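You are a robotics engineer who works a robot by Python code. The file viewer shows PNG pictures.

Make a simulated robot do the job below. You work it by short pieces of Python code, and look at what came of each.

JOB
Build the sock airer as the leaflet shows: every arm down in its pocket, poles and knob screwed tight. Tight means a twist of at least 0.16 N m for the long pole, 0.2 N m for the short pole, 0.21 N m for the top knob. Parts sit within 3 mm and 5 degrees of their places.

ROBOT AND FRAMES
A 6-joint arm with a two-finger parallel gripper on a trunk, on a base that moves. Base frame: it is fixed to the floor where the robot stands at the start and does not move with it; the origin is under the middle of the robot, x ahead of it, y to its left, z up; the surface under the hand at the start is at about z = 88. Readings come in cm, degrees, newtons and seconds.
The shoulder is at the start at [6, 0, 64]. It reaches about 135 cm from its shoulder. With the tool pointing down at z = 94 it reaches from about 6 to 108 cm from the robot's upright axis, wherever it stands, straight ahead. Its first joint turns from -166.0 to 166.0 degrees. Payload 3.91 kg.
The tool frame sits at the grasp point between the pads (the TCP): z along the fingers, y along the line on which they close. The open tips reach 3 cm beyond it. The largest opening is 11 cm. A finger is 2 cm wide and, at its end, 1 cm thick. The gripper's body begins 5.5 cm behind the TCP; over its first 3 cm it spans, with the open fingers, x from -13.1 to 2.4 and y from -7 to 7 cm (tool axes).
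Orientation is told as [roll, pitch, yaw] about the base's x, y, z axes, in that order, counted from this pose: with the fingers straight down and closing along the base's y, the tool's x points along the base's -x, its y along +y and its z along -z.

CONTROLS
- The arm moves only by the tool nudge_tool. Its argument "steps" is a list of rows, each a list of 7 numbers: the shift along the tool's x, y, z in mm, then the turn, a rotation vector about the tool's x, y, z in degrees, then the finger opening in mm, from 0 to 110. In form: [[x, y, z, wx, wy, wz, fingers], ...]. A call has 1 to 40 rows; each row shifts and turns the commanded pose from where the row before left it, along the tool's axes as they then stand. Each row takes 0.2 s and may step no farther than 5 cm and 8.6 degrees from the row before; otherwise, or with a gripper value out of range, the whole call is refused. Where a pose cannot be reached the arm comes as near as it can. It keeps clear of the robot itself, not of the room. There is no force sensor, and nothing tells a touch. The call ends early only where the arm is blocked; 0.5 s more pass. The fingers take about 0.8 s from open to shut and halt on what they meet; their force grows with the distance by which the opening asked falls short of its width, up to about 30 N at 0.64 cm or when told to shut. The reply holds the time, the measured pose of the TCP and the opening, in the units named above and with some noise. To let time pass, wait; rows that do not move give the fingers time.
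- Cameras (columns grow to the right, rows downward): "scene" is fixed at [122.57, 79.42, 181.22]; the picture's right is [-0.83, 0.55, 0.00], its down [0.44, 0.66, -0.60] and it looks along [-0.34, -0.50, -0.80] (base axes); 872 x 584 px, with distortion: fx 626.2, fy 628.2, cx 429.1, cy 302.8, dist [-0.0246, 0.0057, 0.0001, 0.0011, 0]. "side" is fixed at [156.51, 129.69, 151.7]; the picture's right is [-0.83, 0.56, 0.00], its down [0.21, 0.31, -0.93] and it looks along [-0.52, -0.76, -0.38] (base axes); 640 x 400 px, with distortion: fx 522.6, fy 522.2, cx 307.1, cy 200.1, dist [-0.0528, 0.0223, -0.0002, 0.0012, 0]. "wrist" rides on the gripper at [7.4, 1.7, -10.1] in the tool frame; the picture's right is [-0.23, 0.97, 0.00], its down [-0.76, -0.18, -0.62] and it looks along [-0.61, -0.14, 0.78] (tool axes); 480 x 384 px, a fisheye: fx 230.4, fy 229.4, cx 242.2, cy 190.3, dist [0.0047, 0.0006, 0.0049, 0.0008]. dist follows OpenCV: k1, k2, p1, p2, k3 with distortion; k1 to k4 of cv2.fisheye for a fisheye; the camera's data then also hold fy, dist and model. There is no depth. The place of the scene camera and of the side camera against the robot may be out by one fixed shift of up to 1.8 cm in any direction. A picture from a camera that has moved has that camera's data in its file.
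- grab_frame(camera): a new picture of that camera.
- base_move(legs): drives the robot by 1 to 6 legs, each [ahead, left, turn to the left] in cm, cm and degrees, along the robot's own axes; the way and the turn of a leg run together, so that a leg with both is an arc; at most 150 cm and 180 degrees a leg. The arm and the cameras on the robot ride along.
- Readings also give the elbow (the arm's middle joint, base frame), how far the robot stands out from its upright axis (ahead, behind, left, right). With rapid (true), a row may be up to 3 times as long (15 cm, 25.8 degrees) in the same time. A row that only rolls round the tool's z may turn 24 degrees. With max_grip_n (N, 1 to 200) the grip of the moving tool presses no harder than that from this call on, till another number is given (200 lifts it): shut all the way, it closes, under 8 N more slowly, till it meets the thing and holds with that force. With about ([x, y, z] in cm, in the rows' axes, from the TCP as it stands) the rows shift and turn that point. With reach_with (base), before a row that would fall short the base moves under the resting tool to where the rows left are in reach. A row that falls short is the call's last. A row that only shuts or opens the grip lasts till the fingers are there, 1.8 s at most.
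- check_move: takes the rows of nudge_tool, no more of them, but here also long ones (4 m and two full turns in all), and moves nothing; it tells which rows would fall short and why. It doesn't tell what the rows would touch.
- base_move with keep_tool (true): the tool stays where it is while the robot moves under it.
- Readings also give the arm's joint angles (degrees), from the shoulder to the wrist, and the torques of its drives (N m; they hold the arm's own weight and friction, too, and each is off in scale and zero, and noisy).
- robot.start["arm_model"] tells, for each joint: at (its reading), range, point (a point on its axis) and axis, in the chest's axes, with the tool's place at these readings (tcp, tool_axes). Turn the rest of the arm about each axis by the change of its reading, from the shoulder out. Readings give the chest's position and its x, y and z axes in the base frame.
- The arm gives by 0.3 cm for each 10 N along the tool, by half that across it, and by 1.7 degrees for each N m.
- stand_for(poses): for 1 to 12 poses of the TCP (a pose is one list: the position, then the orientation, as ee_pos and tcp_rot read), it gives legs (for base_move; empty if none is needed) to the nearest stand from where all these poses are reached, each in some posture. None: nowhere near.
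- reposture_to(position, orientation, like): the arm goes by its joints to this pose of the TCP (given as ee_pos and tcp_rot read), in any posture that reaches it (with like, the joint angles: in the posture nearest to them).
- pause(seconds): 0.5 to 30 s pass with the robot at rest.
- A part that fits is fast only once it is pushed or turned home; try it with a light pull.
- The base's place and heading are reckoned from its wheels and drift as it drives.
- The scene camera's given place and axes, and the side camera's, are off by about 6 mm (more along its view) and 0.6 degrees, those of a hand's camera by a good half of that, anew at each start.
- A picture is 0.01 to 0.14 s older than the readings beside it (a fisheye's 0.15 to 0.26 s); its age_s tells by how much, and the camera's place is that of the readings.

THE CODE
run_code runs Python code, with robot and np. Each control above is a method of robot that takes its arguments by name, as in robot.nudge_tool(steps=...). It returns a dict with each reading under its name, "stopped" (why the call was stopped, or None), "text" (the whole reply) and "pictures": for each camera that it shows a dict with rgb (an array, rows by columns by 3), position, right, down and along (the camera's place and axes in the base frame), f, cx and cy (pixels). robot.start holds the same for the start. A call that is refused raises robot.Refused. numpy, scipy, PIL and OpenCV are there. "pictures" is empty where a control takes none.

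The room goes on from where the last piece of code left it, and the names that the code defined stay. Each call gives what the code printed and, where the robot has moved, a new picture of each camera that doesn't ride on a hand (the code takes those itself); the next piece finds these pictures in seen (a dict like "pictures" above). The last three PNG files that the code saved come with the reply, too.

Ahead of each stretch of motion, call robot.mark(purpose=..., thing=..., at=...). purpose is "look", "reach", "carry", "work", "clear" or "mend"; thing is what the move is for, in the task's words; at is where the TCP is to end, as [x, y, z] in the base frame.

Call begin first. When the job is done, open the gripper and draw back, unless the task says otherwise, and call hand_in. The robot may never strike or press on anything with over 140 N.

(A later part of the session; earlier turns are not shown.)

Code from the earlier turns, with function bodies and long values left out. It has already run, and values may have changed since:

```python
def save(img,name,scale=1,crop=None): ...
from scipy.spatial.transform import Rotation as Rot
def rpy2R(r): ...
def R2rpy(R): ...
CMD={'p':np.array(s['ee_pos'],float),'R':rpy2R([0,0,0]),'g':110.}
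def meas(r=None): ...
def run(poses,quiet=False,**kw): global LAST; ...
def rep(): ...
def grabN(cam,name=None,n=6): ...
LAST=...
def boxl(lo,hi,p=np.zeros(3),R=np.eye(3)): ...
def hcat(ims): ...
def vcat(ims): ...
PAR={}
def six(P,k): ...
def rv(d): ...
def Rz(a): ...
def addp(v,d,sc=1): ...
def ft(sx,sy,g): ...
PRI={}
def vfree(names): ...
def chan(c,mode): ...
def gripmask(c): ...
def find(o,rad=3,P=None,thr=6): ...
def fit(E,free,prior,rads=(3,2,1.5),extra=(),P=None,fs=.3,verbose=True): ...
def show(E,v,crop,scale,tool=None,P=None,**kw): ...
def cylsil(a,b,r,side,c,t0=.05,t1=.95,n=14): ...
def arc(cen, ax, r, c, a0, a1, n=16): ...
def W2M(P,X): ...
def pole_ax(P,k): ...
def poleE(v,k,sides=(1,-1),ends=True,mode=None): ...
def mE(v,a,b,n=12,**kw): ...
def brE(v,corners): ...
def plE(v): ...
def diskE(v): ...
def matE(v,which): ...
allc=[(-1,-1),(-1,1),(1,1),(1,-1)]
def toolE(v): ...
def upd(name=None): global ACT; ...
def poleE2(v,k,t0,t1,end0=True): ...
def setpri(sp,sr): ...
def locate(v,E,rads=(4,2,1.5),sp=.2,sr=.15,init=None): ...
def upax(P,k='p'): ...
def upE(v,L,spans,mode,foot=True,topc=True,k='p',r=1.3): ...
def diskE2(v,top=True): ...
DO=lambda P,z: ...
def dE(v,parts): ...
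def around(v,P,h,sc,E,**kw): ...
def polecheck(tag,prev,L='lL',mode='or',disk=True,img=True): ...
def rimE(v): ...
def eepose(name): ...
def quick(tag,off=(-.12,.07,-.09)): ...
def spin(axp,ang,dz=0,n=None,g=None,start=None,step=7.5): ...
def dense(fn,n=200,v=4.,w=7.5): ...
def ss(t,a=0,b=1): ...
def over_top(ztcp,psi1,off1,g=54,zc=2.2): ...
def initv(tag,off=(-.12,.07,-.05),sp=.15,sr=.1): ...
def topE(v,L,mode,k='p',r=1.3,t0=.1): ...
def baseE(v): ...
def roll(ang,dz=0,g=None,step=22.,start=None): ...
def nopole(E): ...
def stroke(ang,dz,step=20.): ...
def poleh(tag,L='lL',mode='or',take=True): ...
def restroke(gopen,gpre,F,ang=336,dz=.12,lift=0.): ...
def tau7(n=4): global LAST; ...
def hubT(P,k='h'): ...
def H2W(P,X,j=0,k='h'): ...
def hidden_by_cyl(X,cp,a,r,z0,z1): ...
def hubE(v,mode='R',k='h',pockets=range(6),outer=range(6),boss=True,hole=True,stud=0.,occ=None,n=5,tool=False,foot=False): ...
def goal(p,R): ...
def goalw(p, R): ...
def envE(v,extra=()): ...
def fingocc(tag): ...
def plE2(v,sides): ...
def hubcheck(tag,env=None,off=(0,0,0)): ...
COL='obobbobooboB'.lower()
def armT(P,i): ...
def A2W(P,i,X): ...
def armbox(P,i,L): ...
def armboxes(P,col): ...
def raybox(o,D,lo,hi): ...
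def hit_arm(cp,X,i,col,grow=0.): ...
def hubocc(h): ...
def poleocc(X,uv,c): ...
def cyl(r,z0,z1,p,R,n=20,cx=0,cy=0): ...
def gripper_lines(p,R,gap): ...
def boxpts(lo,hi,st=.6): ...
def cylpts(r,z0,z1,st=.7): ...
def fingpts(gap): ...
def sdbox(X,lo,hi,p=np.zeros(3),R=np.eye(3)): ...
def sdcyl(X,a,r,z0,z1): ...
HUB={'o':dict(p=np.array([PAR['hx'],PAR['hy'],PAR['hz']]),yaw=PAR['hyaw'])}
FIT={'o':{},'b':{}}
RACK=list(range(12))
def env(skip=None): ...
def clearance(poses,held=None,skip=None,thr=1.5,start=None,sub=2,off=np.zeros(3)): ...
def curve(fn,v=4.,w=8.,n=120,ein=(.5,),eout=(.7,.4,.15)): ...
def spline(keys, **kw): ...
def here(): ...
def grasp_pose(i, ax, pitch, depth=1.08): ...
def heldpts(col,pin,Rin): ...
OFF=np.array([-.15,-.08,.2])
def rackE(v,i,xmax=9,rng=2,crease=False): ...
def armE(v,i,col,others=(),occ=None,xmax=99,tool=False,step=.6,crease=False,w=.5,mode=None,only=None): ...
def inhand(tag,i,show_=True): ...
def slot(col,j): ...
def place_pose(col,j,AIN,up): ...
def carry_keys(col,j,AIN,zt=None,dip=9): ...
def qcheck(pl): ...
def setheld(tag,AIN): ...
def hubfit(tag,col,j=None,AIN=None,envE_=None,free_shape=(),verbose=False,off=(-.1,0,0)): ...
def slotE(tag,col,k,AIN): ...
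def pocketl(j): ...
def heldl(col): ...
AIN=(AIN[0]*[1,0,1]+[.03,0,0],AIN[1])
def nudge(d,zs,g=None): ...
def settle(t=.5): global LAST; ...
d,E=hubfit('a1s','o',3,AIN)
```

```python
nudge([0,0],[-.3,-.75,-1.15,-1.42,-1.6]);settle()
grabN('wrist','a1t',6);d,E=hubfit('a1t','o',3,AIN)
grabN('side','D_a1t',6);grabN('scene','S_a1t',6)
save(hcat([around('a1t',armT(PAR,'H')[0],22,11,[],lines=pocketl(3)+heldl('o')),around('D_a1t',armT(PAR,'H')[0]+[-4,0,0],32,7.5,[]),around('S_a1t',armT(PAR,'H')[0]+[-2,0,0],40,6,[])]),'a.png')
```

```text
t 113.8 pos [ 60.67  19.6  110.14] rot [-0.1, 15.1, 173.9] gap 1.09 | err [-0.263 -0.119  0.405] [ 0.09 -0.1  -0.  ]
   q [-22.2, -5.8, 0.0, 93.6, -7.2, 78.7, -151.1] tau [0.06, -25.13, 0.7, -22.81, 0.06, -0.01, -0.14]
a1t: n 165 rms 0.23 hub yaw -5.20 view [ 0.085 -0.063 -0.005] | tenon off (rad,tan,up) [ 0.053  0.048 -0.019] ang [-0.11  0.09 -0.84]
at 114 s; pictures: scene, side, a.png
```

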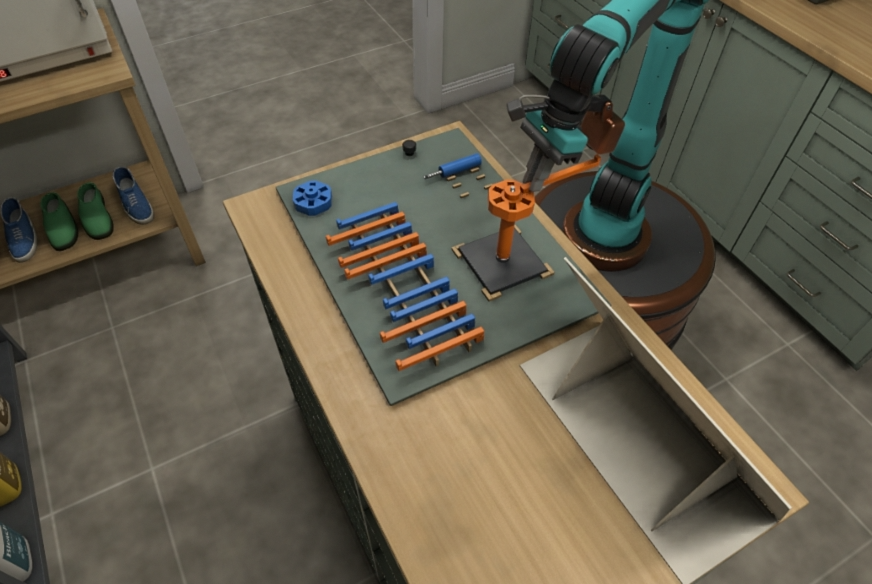

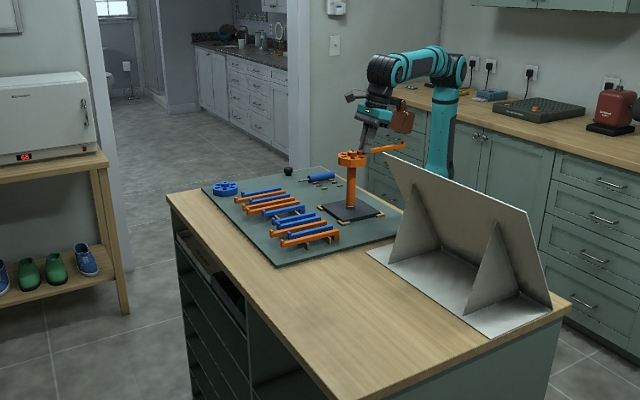

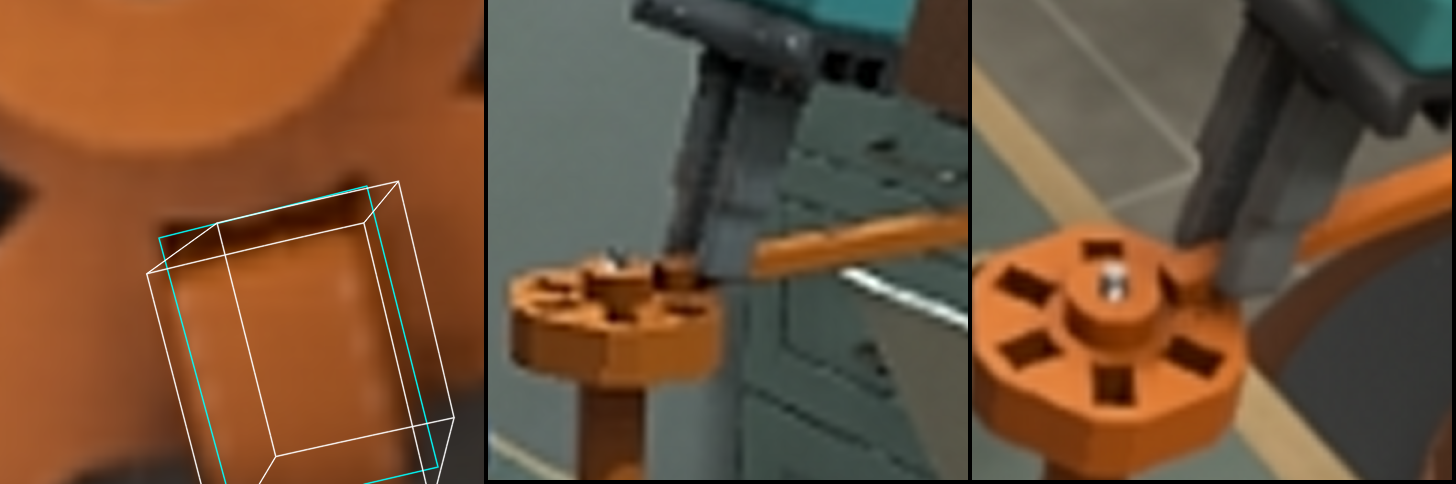

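```python
robot.mark(purpose='clear',thing='orange arm',at=(meas()[0]+[0,0,4]).round(1).tolist())
p0=CMD['p'].copy();run([(p0+[0,0,.15],CMD['R'],0),(p0+[0,0,.15],CMD['R'],23)]);settle()
grabN('wrist','a1u',6);grabN('side','D_a1u',6);grabN('scene','S_a1u',6)
d,E=hubfit('a1u','o',3,AIN)
FIT['o'][3]=5
ps,Rs=slot('o',3);PAR.update(Hx=ps[0],Hy=ps[1],Hz=ps[2],Ht=HUB['o']['yaw']+180,Hr=0.,Hp=0.)
oc=lambda X,uv,c:fingocc('a1u')(X,uv,c)|(np.linalg.norm(X[:,:2]-HUB['o']['p'][:2],axis=1)<6)
Ea=armE('D_a1u','H','o',occ=oc)+armE('S_a1u','H','o',occ=lambda X,uv,c:oc(X,uv,c)|(np.linalg.norm(X[:,:2]-HUB['o']['p'][:2],axis=1)>13))
Q=dict(PAR);fit(Ea,['Hp','Ht'],{},rads=(3,2,1.5))
save(hcat([around('a1u',ps,30,8,[],lines=pocketl(3)),around('D_a1u',ps+[-6,0,0],40,7,Ea),around('S_a1u',ps+[-5,0,0],55,4.4,Ea)]),'a.png')
```

```text
t 115.0 pos [ 60.73  19.62 110.02] rot [-0.1, 15.2, 174.0] gap 2.3 | err [-0.203 -0.099  0.135] [ 0.08 -0.2   0.1 ]
   q [-22.1, -5.8, 0.0, 93.8, -7.2, 78.5, -151.2] tau [-1.0, -25.87, 0.75, -26.57, -0.05, -0.43, -0.1]
a1u: n 162 rms 0.29 hub yaw -5.01 view [ 0.056 -0.123 -0.054] | tenon off (rad,tan,up) [ 0.024  0.077 -0.17 ] ang [-0.09  0.05 -1.02]
Hp=-1.211(0.78) Ht=172.352(1.42)
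n 18 mad 0.57 rms 0.99
at 116 s; pictures: scene, side, a.png
```

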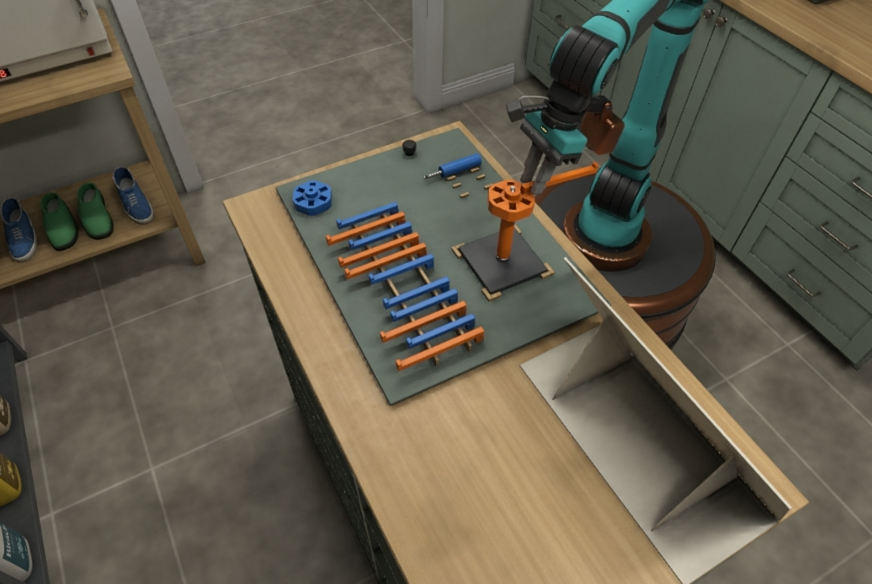

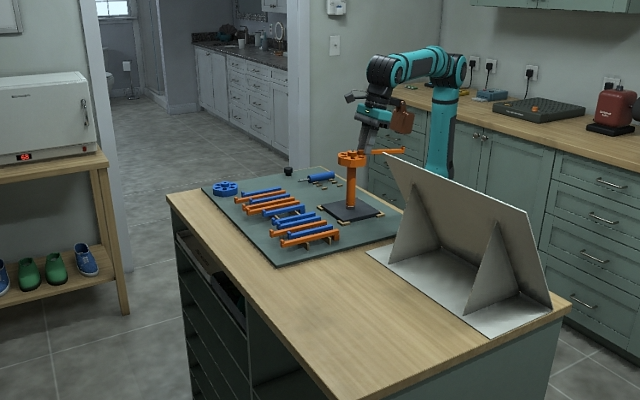

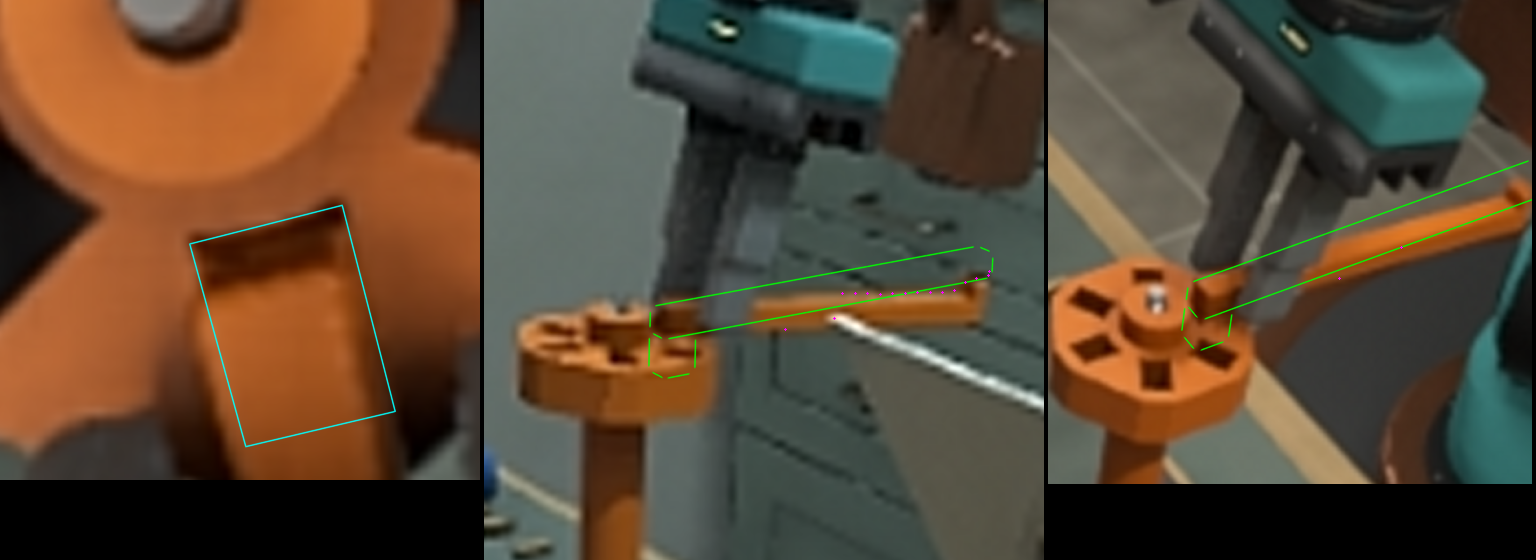

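```python
PAR.update(Hp=5.5,Ht=174.5,Hz=ps[2]+.1,Hr=0.)
Eh=hubE('a1u',pockets=[0,1,2,4,5],hole=False,boss=False,stud=.9,occ=lambda X,uv,c:np.isfinite(hit_arm(c['position'],X,'H','o',.2)))
oc2=lambda X,uv,c:fingocc('a1u')(X,uv,c)|np.isfinite(hit_arm(c['position'],X,'H','o',.2))
Eh+=hubE('S_a1u',boss=False,hole=False,occ=oc2,foot=True,n=4)+hubE('D_a1u',pockets=[],boss=False,hole=False,occ=oc2,foot=True,n=4)
Ee=brE('a1u',allc)+matE('a1u',['x0'])
for o in Ee:o['vis']=lambda X,uv,c:~hubocc(HUB['o']['p'])(X,uv,c)
PRI.update(ha=(0,5),hbb=(0,5))
Q=dict(PAR);fit(Eh+Ee,['hx','hy','hz','hyaw','ha','hbb']+[f'v_a1u_{i}' for i in range(6)],PRI,rads=(3,2,1.5))
Ea=armE('D_a1u','H','o',occ=oc)+armE('S_a1u','H','o',occ=oc)
Ew=armE('a1u','H','o',xmax=9,crease=True,step=.3,occ=lambda X,uv,c:np.linalg.norm(X[:,:2]-HUB['o']['p'][:2],axis=1)<4.4)
fit(Ea+Ew,['Hp','Ht','Hz','Hx','Hy'],{'Hx':(ps[0],.1),'Hy':(ps[1],.05)},rads=(3,2,1.5));print('slot',ps)
save(hcat([around('a1u',ps,45,6,Ew,lines=pocketl(3)+heldl('o')),around('D_a1u',ps+[-6,0,0],36,7.5,Ea+Eh)]),'a.png')
save(hcat([around('D_a1t',ps,14,18,[],gamma=.7),around('D_a1u',ps,14,18,[],gamma=.7),around('S_a1u',ps,16,16,[],gamma=.7)]),'b.png')
```

```text
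hx=65.491(0.04) hy=19.176(0.04) hz=106.806(0.05) hyaw=-5.106(0.20) ha=-2.545(0.62) hbb=0.466(0.50)
n 364 mad 0.11 rms 0.22
Hp=6.630(0.72) Ht=173.817(0.36) Hz=107.993(0.13) Hx=63.460(0.08) Hy=19.250(0.04)
n 90 mad 0.13 rms 0.44
slot [ 63.568  19.302 107.87 ]
at 116 s; pictures: a.png, b.png
```

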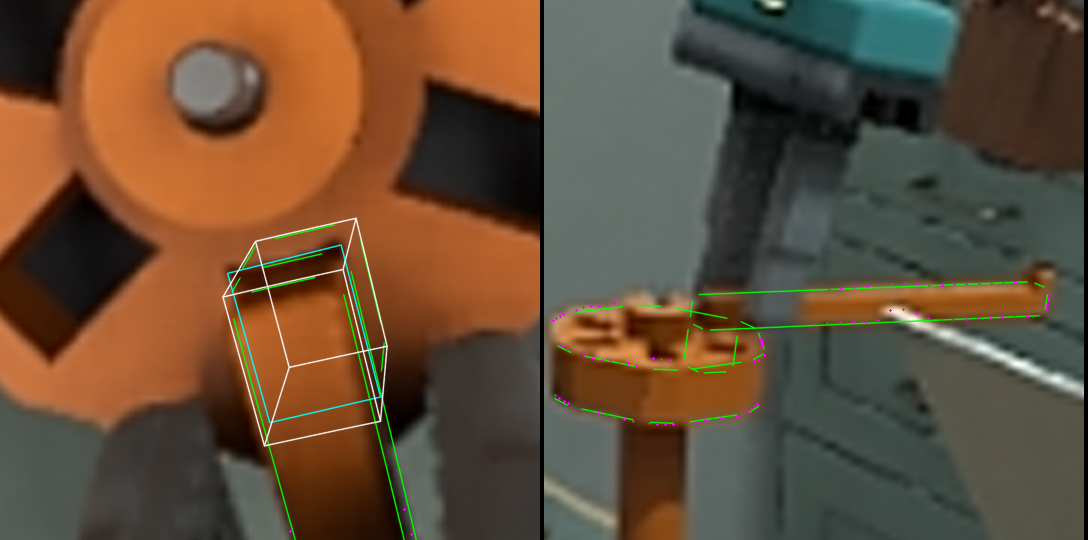

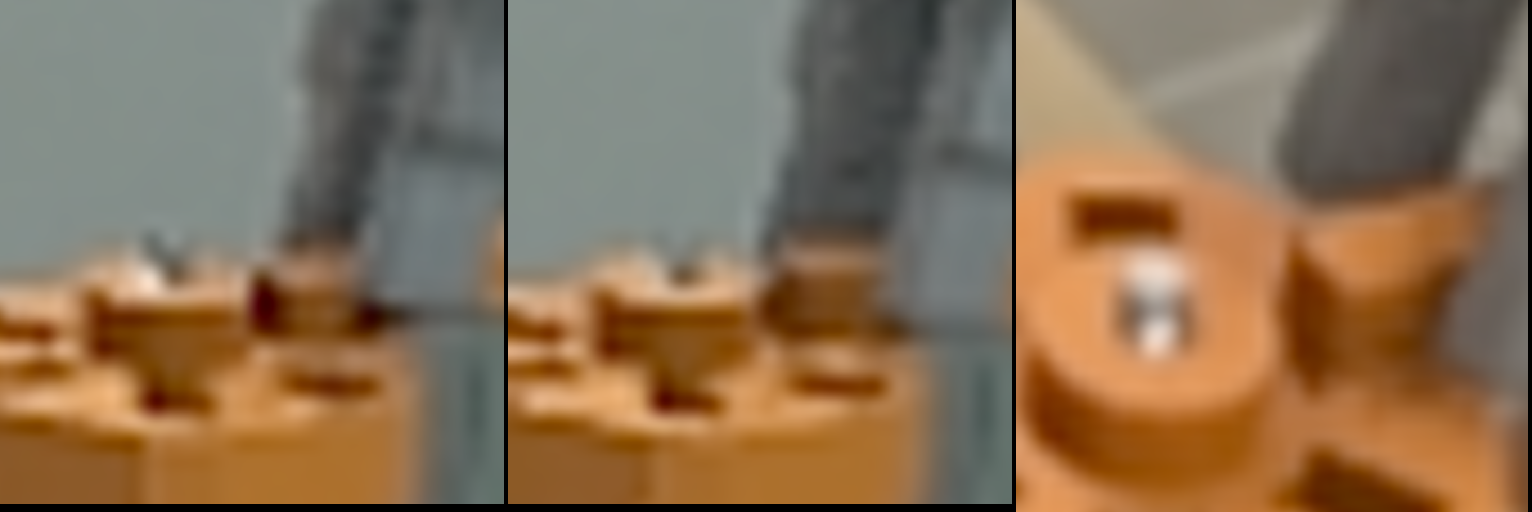

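```python
HUB['o'].update(tilt=np.array([-2.5,.4]),yaw=-5.1,p=np.array([65.49,19.15,106.77]))
def hubR(col):
    h=HUB[col];t=h.get('tilt',(0,0));return rv([-t[1],t[0],0])@Rz(h['yaw'])
def slot(col,j,droop=0.):
    h=HUB[col];R=hubR(col)@Rz(60*j);p=h['p']+R@[(PAR['r0']+PAR['r1'])/2-.8,0,1.13]
    if droop:p=p+R@[.1,0,.15];R=R@rv([0,droop,0])
    return p,R
_env=env
def env(skip=None):
    O=_env(skip)
    for col in HUB:
        for j in FIT[col]:
            p,R=slot(col,j,4.);L=PAR['L'+col]
            O[f'fit{col}{j}']=lambda X,p=p,R=R,L=L:np.minimum(sdbox(X,(0,-.6,-1.2),(L,.6,0),p,R),sdbox(X,(L-.7,-.6,0),(L,.6,.65),p,R))
    return O
def rack_occ(X,uv,c):
    b=np.zeros(len(X),bool);cp=c['position']
    for col in HUB:
        b|=hubocc(HUB[col]['p'])(X,uv,c)
        for k in FIT[col]:
            ps,Rs=slot(col,k,4.);b|=raybox((cp-ps)@Rs,(X-cp)@Rs,(-.3,-1.2,-1.8),(PAR['L'+col]+.5,1.2,.9))<1
    return b
NOB=lambda n:not n.endswith('by00')
def rackview(tag,i,incl,off=(-.3,0,.05)):
    fr=initv(tag,off,sp=.3);E=[]
    for j in RACK:
        if abs(j-i)<=5 and(j!=i or incl):E+=armE(tag,j,COL[j],[k for k in RACK if k!=j and abs(k-j)<=2],xmax=11,crease=True,only=NOB,occ=rack_occ)
    Eb=brE(tag,allc)
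    for o in Eb:o['vis']=lambda X,uv,c:~rack_occ(X,uv,c)&~hidden_by_cyl(X,c['position'],HUB['o']['p'],1.7,90,105)
    E+=Eb
    use=fit(E,fr,PRI,rads=(5,3,1.5),verbose=False);upd(tag)
    allr=np.concatenate([o['res'] for o in use]);print(f"{tag}: n {len(allr)} rms {allr.std():.2f} view {six(PAR,f'v_{tag}_')[:3]}",end=' ')
    return E
def inhand(tag,i,take=True,off=(-.3,0,.05),xb=.0):
    col=COL[i]
    if take:grabN('wrist',tag,6)
    E=rackview(tag,i,False,off);p,R=armT(PAR,i)
    pt,Rt=ACT;pin=Rt.T@(p-pt);x_rack=pin.copy();pin[1]=0
    pw=pt+Rt@pin;yaw=np.degrees(np.arctan2(Rt[1,1],Rt[0,1]))-90
    PAR.update(Hx=pw[0],Hy=pw[1],Hz=PAR['az'],Ht=yaw,Hr=0.,Hp=0.)
    Eh=armE(tag,'H',col,xmax=9,crease=True,step=.3,only=NOB,occ=rack_occ)
    for o in Eh:o['nomask']=o['name'][2:4] in('by','ty','tz','bz')
    fit(Eh,['Hx','Hy'],PRI,rads=(3,2,1.5),verbose=False)
    p,R=armT(PAR,'H');pin,Rin=Rt.T@(p-pt),Rt.T@R
    print('| in hand',pin,'from rack',x_rack,np.degrees(Rot.from_matrix(Rin).as_euler('xyz')).round(1))
    pin=pin*[1,0,1]+Rin[:,0]*-xb
    return (pin,Rin),Eh+E
RACK.append(5);FITb=FIT['o'];FIT['o']={}
A_,E=inhand('a1g',5,take=False);print(AIN[0])
RACK.remove(5);FIT['o']=FITb
```

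```text
a1g: n 432 rms 0.42 view [-0.383  0.016  0.165] | in hand [ 2.046 -0.035  2.912] from rack [2.09  0.075 2.924] [180.  15. 180.]
[2.077 0.    2.915]
at 116 s; pictures: none, as the robot has not moved
```

```python
def hubfit(tag,col,j=None,AIN=None,verbose=False,off=(-.05,-.03,.05),tiltsd=2.):
    h=HUB[col];t=h.get('tilt',(0,0));PAR.update(hx=h['p'][0],hy=h['p'][1],hz=h['p'][2],hyaw=h['yaw'],ha=t[0],hbb=t[1])
    fr=initv(tag,off,sp=.3,sr=.08);PRI.update(hyaw=(h['yaw'],4),ha=(t[0],tiltsd),hbb=(t[1],tiltsd))
    if AIN is not None:setheld(tag,AIN)
    def occ(X,uv,c):
        b=np.zeros(len(X),bool);cp=c['position']
        if AIN is not None:b|=np.isfinite(hit_arm(cp,X,'H',col,.17))
        for k in FIT[col]:
            ps,Rs=slot(col,k,4.);b|=np.isfinite(raybox((cp-ps)@Rs,(X-cp)@Rs,(-.3,-.85,-1.6),(17,.85,.2)))
        return b
    md='R' if col=='o' else 'B'
    pk=[k for k in range(6) if k not in FIT[col] and(k!=j or AIN is None)]
    E=hubE(tag,md,pockets=pk,hole=False,boss=False,stud=.9,occ=occ,n=6)
    for rad in((7,5),(3,2,1.5)):
        use=fit(E,fr+['hyaw','ha','hbb'],PRI,rads=rad,verbose=verbose and rad[0]==3)
        h['yaw']=PAR['hyaw'];h['tilt']=np.array([PAR['ha'],PAR['hbb']])
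        if AIN is not None:setheld(tag,AIN)
    del PRI['hyaw'];upd(tag)
    allr=np.concatenate([o['res'] for o in use]);out=None
    msg=f"{tag}: n {len(allr)} rms {allr.std():.2f} yaw {h['yaw']:.2f} tilt {h['tilt'].round(1)} view {six(PAR,f'v_{tag}_')[:3].round(2)}"
    if AIN is not None:
        ps,Rs=slot(col,j);p,R=armT(PAR,'H');tb=np.array([.8,0,-2.83])
        e=Rs.T@((p+R@tb)-(ps+Rs@tb));out=dict(e=e,lat=Rs@[e[0],e[1],0],ang=np.degrees(Rot.from_matrix(Rs.T@R).as_rotvec()),Rs=Rs,rms=allr.std(),tb=p+R@tb)
        msg+=f" | off (rad,tan,up) {e} ang {out['ang'].round(1)}"
    print(msg);return out,E
OFFR=np.array([-.28,-.02,.38])
def fetch(i,name,ax=2.0,pitch=15,keys=None,go=True,depth=1.08):
    global AIN
    pg,rg=grasp_pose(i,ax,pitch,depth);ph=pg+[0,0,2.2];h=here();D=np.array([0,-9,0]);dr=rg-h[1];zt=h[0][2]+4.6
    K_=keys(h,pg,rg) if keys else [h,(h[0]+[0,0,3.3],h[1],23),(np.r_[h[0][:2]*.8+pg[:2]*.2,zt],h[1]+dr*.2+D*.3,23),(np.r_[h[0][:2]*.25+pg[:2]*.75,zt],h[1]+dr*.7+D,22),(np.r_[pg[:2]+[1.5,0],108.],h[1]+dr*.97+D*.6,22),(pg+[0,0,5.5]-OFFR,rg,22)]
    pl=spline(K_+[(ph-OFFR,rg,22)])
    res=clearance(pl,skip=i,off=OFF,thr=1.3)
    bad=[k for k,v in res.items() if v[0]<.6 and not(k[0]=='fing' and v[1]<=1)]
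    if not qcheck(pl) or bad or not go:print('not run',bad);return False
    robot.mark(purpose='clear',thing=name,at=(h[0]+[0,0,3]).round(1).tolist()) if False else None
    robot.mark(purpose='reach',thing=name,at=pg.round(1).tolist())
    if run(pl,quiet=True)['stopped']:return False
    settle();tag=f'a{i}h';grabN('wrist',tag,5);E=rackview(tag,i,True);print('| hover err',ACT[0]-ph)
    if np.abs(ACT[0]-ph).max()>.6:save(show(E,tag,(60,20,420,230),3),'a.png');return False
    p,R=goalw(pg,rpy2R(rg));v=six(PAR,f'v_{tag}_')[:3]
    pl=spline([here(),(p+[0,0,1.2],rg,22),(p,rg,22)],v=1.5,ein=(),eout=(.5,))
    if run(pl+[(p,rpy2R(rg),0)],quiet=True)['stopped']:return False
    print('gap',LAST['finger_gap'])
    AIN,E=inhand(f'a{i}g',i,off=v,xb=.03)
    global IMG;IMG=around(f'a{i}g',armT(PAR,'H')[0]+[1,0,0],36,6,E,gamma=.7)
    return .95<LAST['finger_gap']<1.25
def carry(i,j,name,keys=None,go=True):
    global OUT
    col=COL[i];pl=spline(keys or carry_keys(col,j,AIN));res=clearance(pl,heldpts(col,*AIN),skip=i,off=OFF,thr=1.3)
    bad=[k for k,v in res.items() if v[0]<(.25 if v[1]>=len(pl)-2 else .6)]
    if not qcheck(pl) or bad or not go:print('not run',bad);return False
    robot.mark(purpose='carry',thing=name,at=place_pose(col,j,AIN,0)[0].round(1).tolist())
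    if run(pl,quiet=True)['stopped']:return False
    RACK.remove(i);return look(f'a{i}p',col,j)
def look(tag,col,j):
    global OUT,IMG2
    settle();grabN('wrist',tag,6);OUT,E=hubfit(tag,col,j,AIN)
    IMG2=hcat([around(tag,HUB[col]['p'],66,3.27,E),around(tag,armT(PAR,'H')[0],20,10.8,[],lines=pocketl(j)+heldl(col))])
    return OUT['rms']<.4
def place_pose(col,j,AIN,up):
    ps,Rs=slot(col,j);Rt=Rs@AIN[1].T;pt=ps+Rs[:,2]*up-Rt@AIN[0]
    r=R2rpy(Rt);y=HUB[col]['yaw']+60*j;y=(y+165)%360-165;r[2]+=360*round((y-r[2])/360)
    return pt,r
ok=fetch(0,'orange arm')
if ok:ok=carry(0,1,'orange arm')
if ok:save(hcat([IMG,IMG2]),'a.png')
```

```text
clear 27 rows: {'fing-fito3': (0.47, 0), 'fing-rack1': (1.04, 26), 'fing-hubo': (1.27, 0)}
q5 -11.0 7.0 q6 81.0 111.0 q7 -149.0 27.0
a0h: n 203 rms 0.41 view [-0.285 -0.113  0.084] | hover err [ 0.03  -0.145 -0.134]
gap 1.09
a0g: n 160 rms 0.34 view [-0.314 -0.107  0.042] | in hand [ 2.081 -0.019  2.719] from rack [2.156 0.035 2.739] [-179.8   14.9  180. ]
clear 13 rows: {'held-hubo': (0.36, 12), 'fing-rack1': (1.08, 0), 'held-mat': (1.21, 0)}
q5 -10.0 7.0 q6 101.0 111.0 q7 -33.0 27.0
a0p: n 137 rms 0.13 yaw -5.15 tilt [-2.5  0.2] view [-0.22  0.03  0.03] | off (rad,tan,up) [-0.214  0.073  2.025] ang [-0.   0.2  0. ]
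at 128 s; pictures: scene, side, a.png
```

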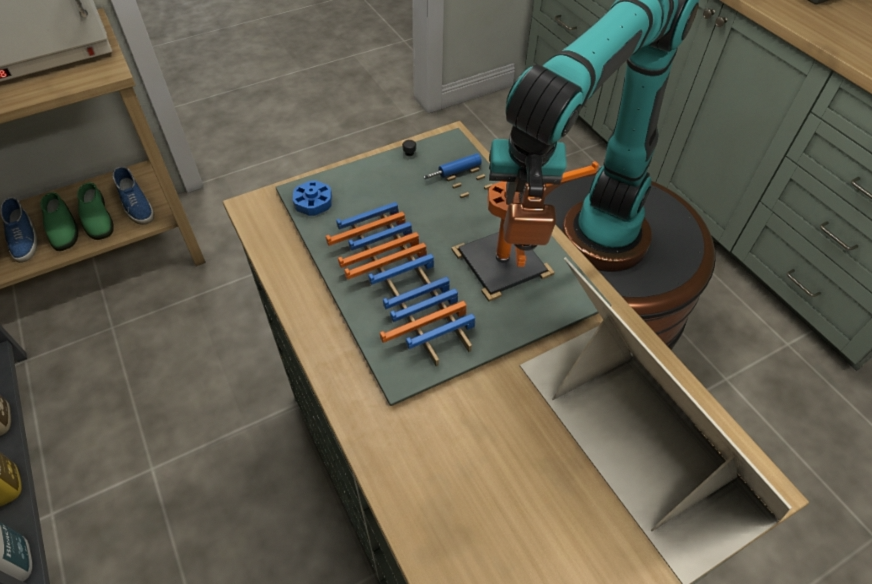

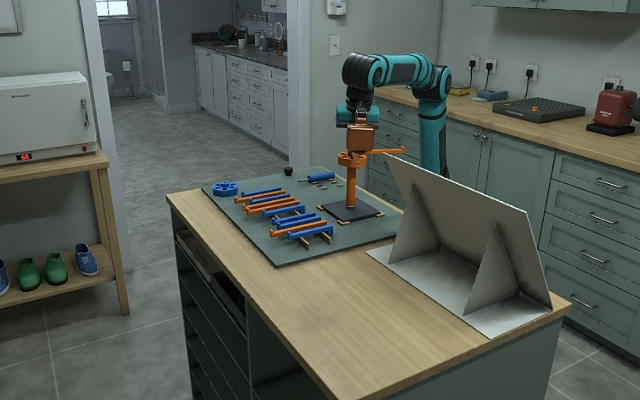

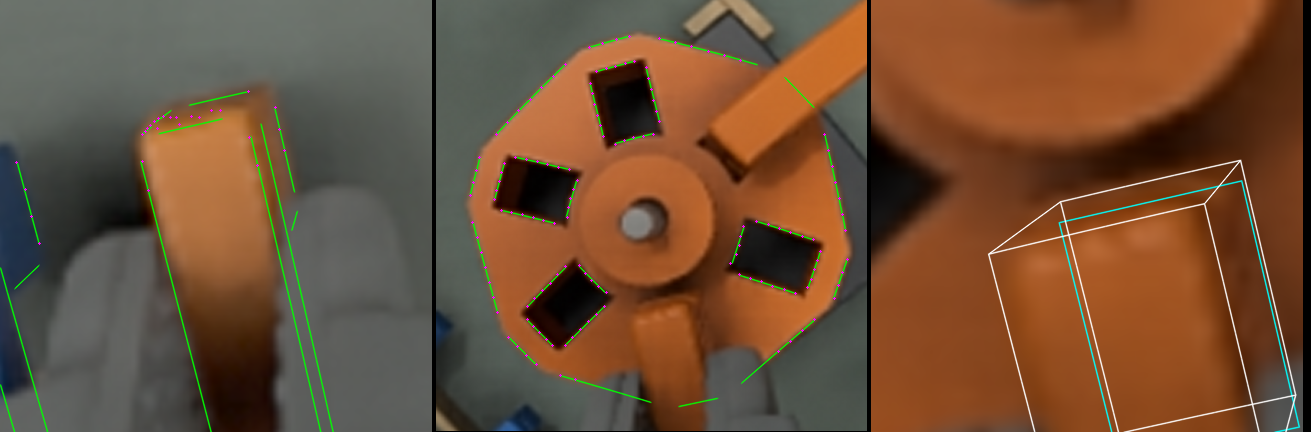

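```python
def enter(i,j,tag='q'):
    col=COL[i];o=OUT;lat=-o['lat'];up=o['e'][2];n=o['Rs'][:,2];p0=CMD['p'].copy();g=up-1.7
    zs=[g*.15,g*.4,g*.65,g*.95,g+.13,g+.27];fs=[.7,1,1,1,1,1]
    if np.linalg.norm(lat)<.06 or g<.15:zs=zs[1:];fs=fs[1:]
    run([(p0+lat*f-n*z,CMD['R'],0) for f,z in zip(fs,zs)],quiet=True)
    look(f'a{i}{tag}',col,j);print('tau',LAST['joint torques'][:4])
    return OUT['e'][2]<1.56
def home(i,j,press=.22,tag='t',turn=0.):
    col=COL[i];o=OUT;up=o['e'][2];n=o['Rs'][:,2];p0=CMD['p'].copy();R0_=CMD['R'];hp=HUB[col]['p']-(ACT[0]-p0);pl=[]
    for f,z in zip((.2,.55,.9,1,1),(up*.22,up*.55,up*.85,up+press*.3,up+press)):
        M=Rz(turn*f);pl.append((hp+M@(p0-n*z-hp),M@R0_,0))
    run(pl,quiet=True);look(f'a{i}{tag}',col,j);print('tau',LAST['joint torques'][:4])
    return OUT['e'][2]<.15
AIN=(AIN[0]+[.02,0,0],AIN[1]);OUT,E=hubfit('a0p','o',1,AIN)
if enter(0,1):
    robot.mark(purpose='work',thing='orange arm',at=place_pose('o',1,AIN,0)[0].round(1).tolist())
    home(0,1,press=.65)
save(IMG2,'a.png')
```

```text
a0p: n 137 rms 0.13 yaw -5.15 tilt [-2.5  0.1] view [-0.22  0.03  0.03] | off (rad,tan,up) [-0.232  0.074  2.027] ang [-0.   0.3  0. ]
a0q: n 138 rms 0.14 yaw -5.34 tilt [-0.8  0.8] view [-0.15 -0.16  0.11] | off (rad,tan,up) [ 0.085 -0.019  1.57 ] ang [-0.9 -1.1  0.1]
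tau [-1.72, -47.43, 1.43, -26.64]
at 130 s; pictures: scene, side, a.png
```

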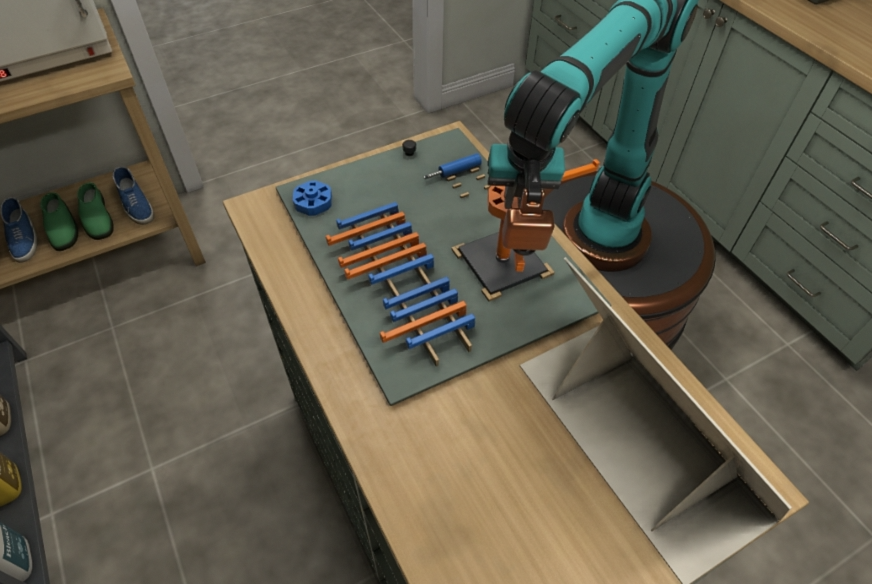

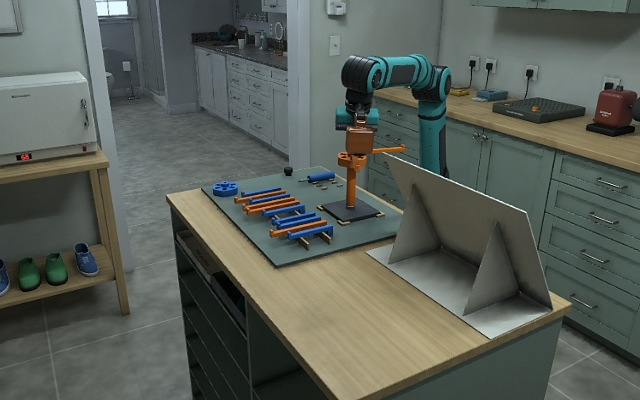

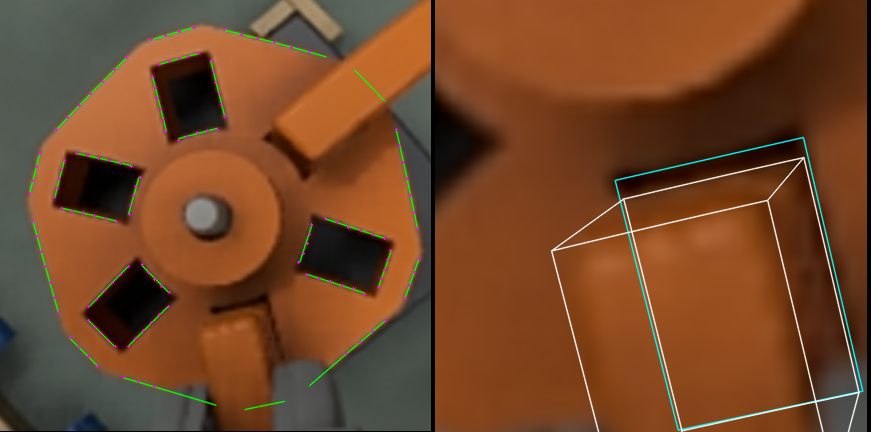

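```python
def slide(i,j,tag='r',extra=1.0):
    o=OUT;lat=-o['lat']*extra;n=o['Rs'][:,2];p0=CMD['p'].copy()
    run([(p0+lat*f-n*z,CMD['R'],0) for f,z in zip((.6,1,1,1),(0,0,.05,.2))],quiet=True)
    look(f'a{i}{tag}',COL[i],j);print('tau',LAST['joint torques'][:4]);return OUT['e'][2]<1.45
ok=slide(0,1)
im=IMG2
if ok:
    robot.mark(purpose='work',thing='orange arm',at=place_pose('o',1,AIN,0)[0].round(1).tolist())
    home(0,1,press=.65);im=vcat([im,IMG2])
save(im,'a.png')
```

```text
a0r: n 138 rms 0.15 yaw -5.77 tilt [-2.2  0.7] view [-0.23 -0.12  0.08] | off (rad,tan,up) [ 0.075 -0.005  1.285] ang [-0.  -0.3  0.7]
tau [-0.53, -49.15, 0.64, -23.97]
a0t: n 138 rms 0.16 yaw -5.38 tilt [0.4 1.7] view [-0.17 -0.07  0.05] | off (rad,tan,up) [0.074 0.02  0.106] ang [-1.4 -2.2  0.2]
tau [0.34, -35.82, 1.17, -16.0]
at 133 s; pictures: scene, side, a.png
```

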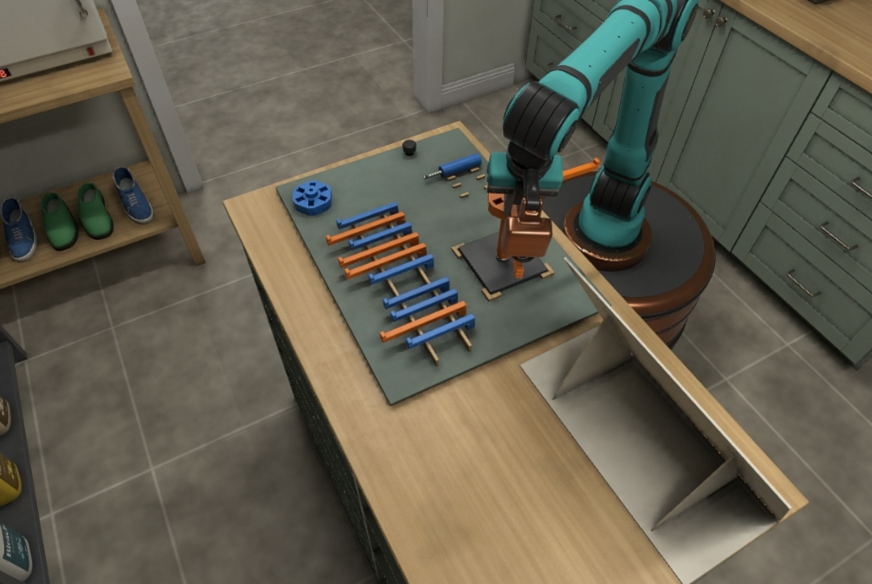

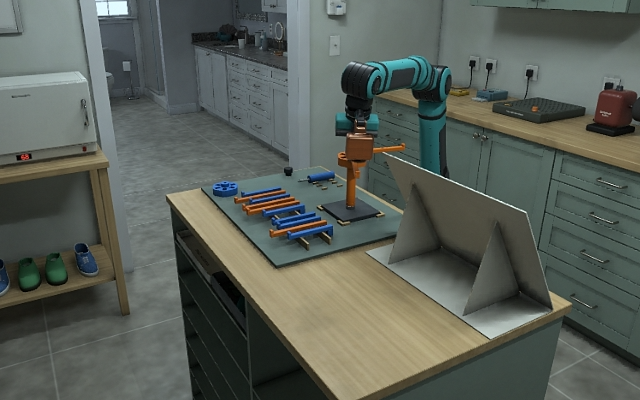

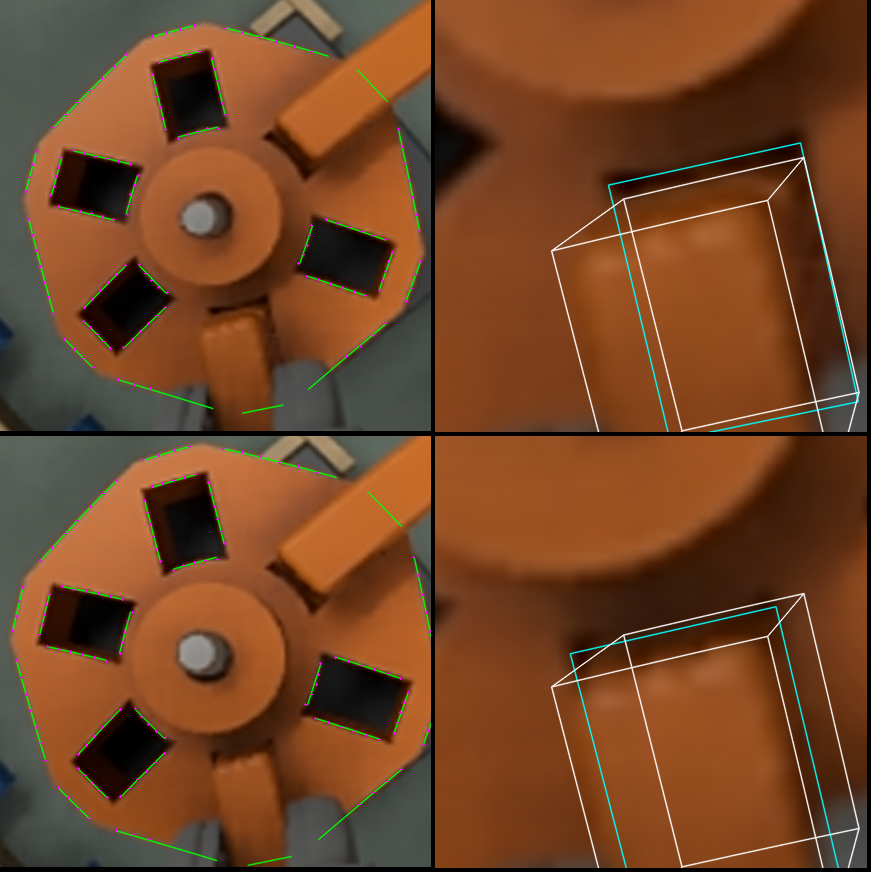

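```python
def letgo(i,j,name,ease=.15):
    robot.mark(purpose='clear',thing=name,at=(meas()[0]+[0,0,3]).round(1).tolist())
    p0=CMD['p']+[0,0,ease];run([(p0,CMD['R'],0),(p0,CMD['R'],23)],quiet=True);FIT[COL[i]][j]=i
letgo(0,1,'orange arm',ease=.5)
HUB['o']['tilt']=np.array([-1.,2.])
ok=fetch(10,'orange arm')
grabN('side','D_x',6);grabN('scene','S_x',6)
def fitl(col,droop=4.):
    L=[]
    for j in FIT[col]:
        p,R=slot(col,j,droop);L+=boxl((0,-.55,-1.1),(PAR['L'+col],.55,0),p,R)
    return L
if ok:ok=carry(10,5,'orange arm')
save(hcat([IMG,IMG2]),'a.png')
save(hcat([around('D_x',HUB['o']['p'],62,5,[],lines=fitl('o')),around('S_x',HUB['o']['p'],100,3.1,[],lines=fitl('o'))]),'b.png')
```

```text
clear 14 rows: {'fing-fito1': (0.35, 0), 'fing-hubo': (1.03, 0), 'fing-rack11': (1.05, 13), 'fing-rack9': (1.09, 13)}
q5 -9.0 1.0 q6 97.0 108.0 q7 -33.0 5.0
a10h: n 236 rms 0.58 view [-0.278  0.079  0.059] | hover err [ 0.03   0.117 -0.28 ]
gap 1.07
a10g: n 177 rms 0.54 view [-0.198  0.12  -0.023] | in hand [ 1.999 -0.015  2.707] from rack [2.045 0.09  2.72 ] [-180.    14.8 -180. ]
clear 13 rows: {'held-hubo': (0.42, 12), 'fing-rack11': (0.84, 0), 'fing-rack9': (1.16, 0)}
q5 1.0 12.0 q6 97.0 105.0 q7 6.0 77.0
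a10p: n 111 rms 0.18 yaw -5.37 tilt [-0.9  3. ] view [-0.09 -0.    0.01] | off (rad,tan,up) [-0.195  0.183  2.051] ang [0.4 0.7 0.3]
at 144 s; pictures: scene, side, a.png, b.png
```

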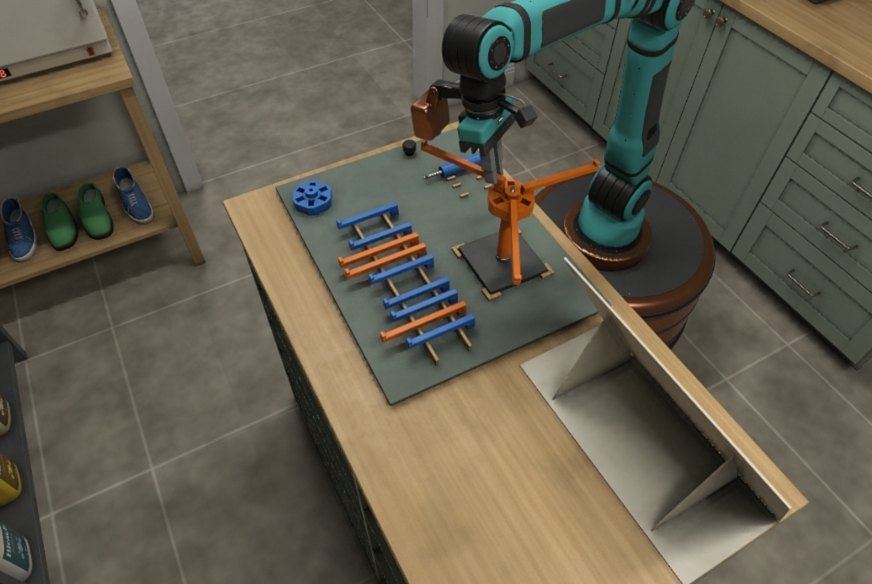

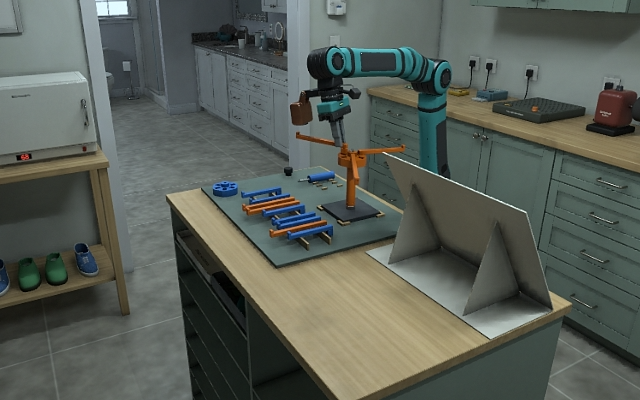

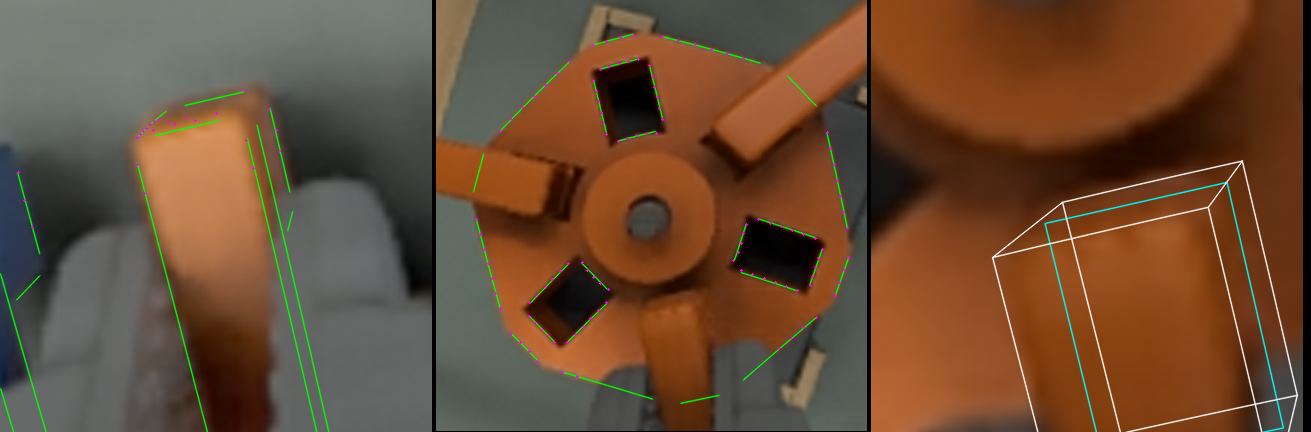

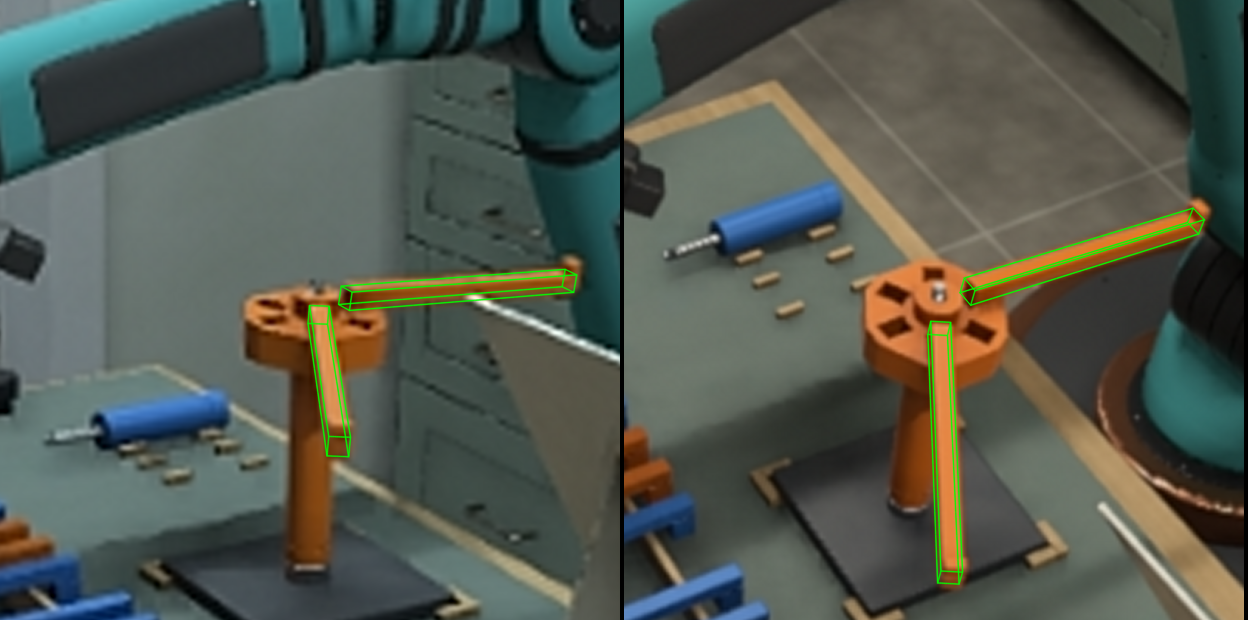

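```python
def insert(i,j,name,turn=0.,press=.25,rad0=-.02):
    global OUT
    OUT['lat']=OUT['lat']-OUT['Rs'][:,0]*rad0
    ok=enter(i,j);ims=[IMG2]
    for k in range(2):
        if OUT['e'][2]<1.5:break
        slide(i,j,tag='rs'[k]);ims.append(IMG2)
    if OUT['e'][2]>=1.5:save(vcat(ims),'a.png');print('not in');return False
    robot.mark(purpose='work',thing=name,at=place_pose(COL[i],j,AIN,0)[0].round(1).tolist())
    ok=home(i,j,press=press,turn=turn);save(IMG2,'a.png');return ok
ok=insert(10,5,'orange arm')
```

```text
a10q: n 110 rms 0.16 yaw -6.51 tilt [-0.7  0.9] view [-0.15  0.14  0.22] | off (rad,tan,up) [-0.021 -0.014  1.714] ang [-0.2 -1.1  1.5]
tau [-0.76, -42.39, 0.55, -26.01]
a10r: n 112 rms 0.20 yaw -7.82 tilt [-0.9  1.4] view [-0.15  0.09 -0.04] | off (rad,tan,up) [0.07  0.01  1.245] ang [-0.3 -0.7  2.8]
tau [-0.22, -42.17, 1.94, -25.73]
a10t: n 112 rms 0.18 yaw -8.29 tilt [-0.6  0.2] view [-0.02  0.1   0.09] | off (rad,tan,up) [0.026 0.012 0.074] ang [-0.3 -1.7  2.9]
tau [-0.49, -37.27, 0.87, -22.79]
at 149 s; pictures: scene, side, a.png
```

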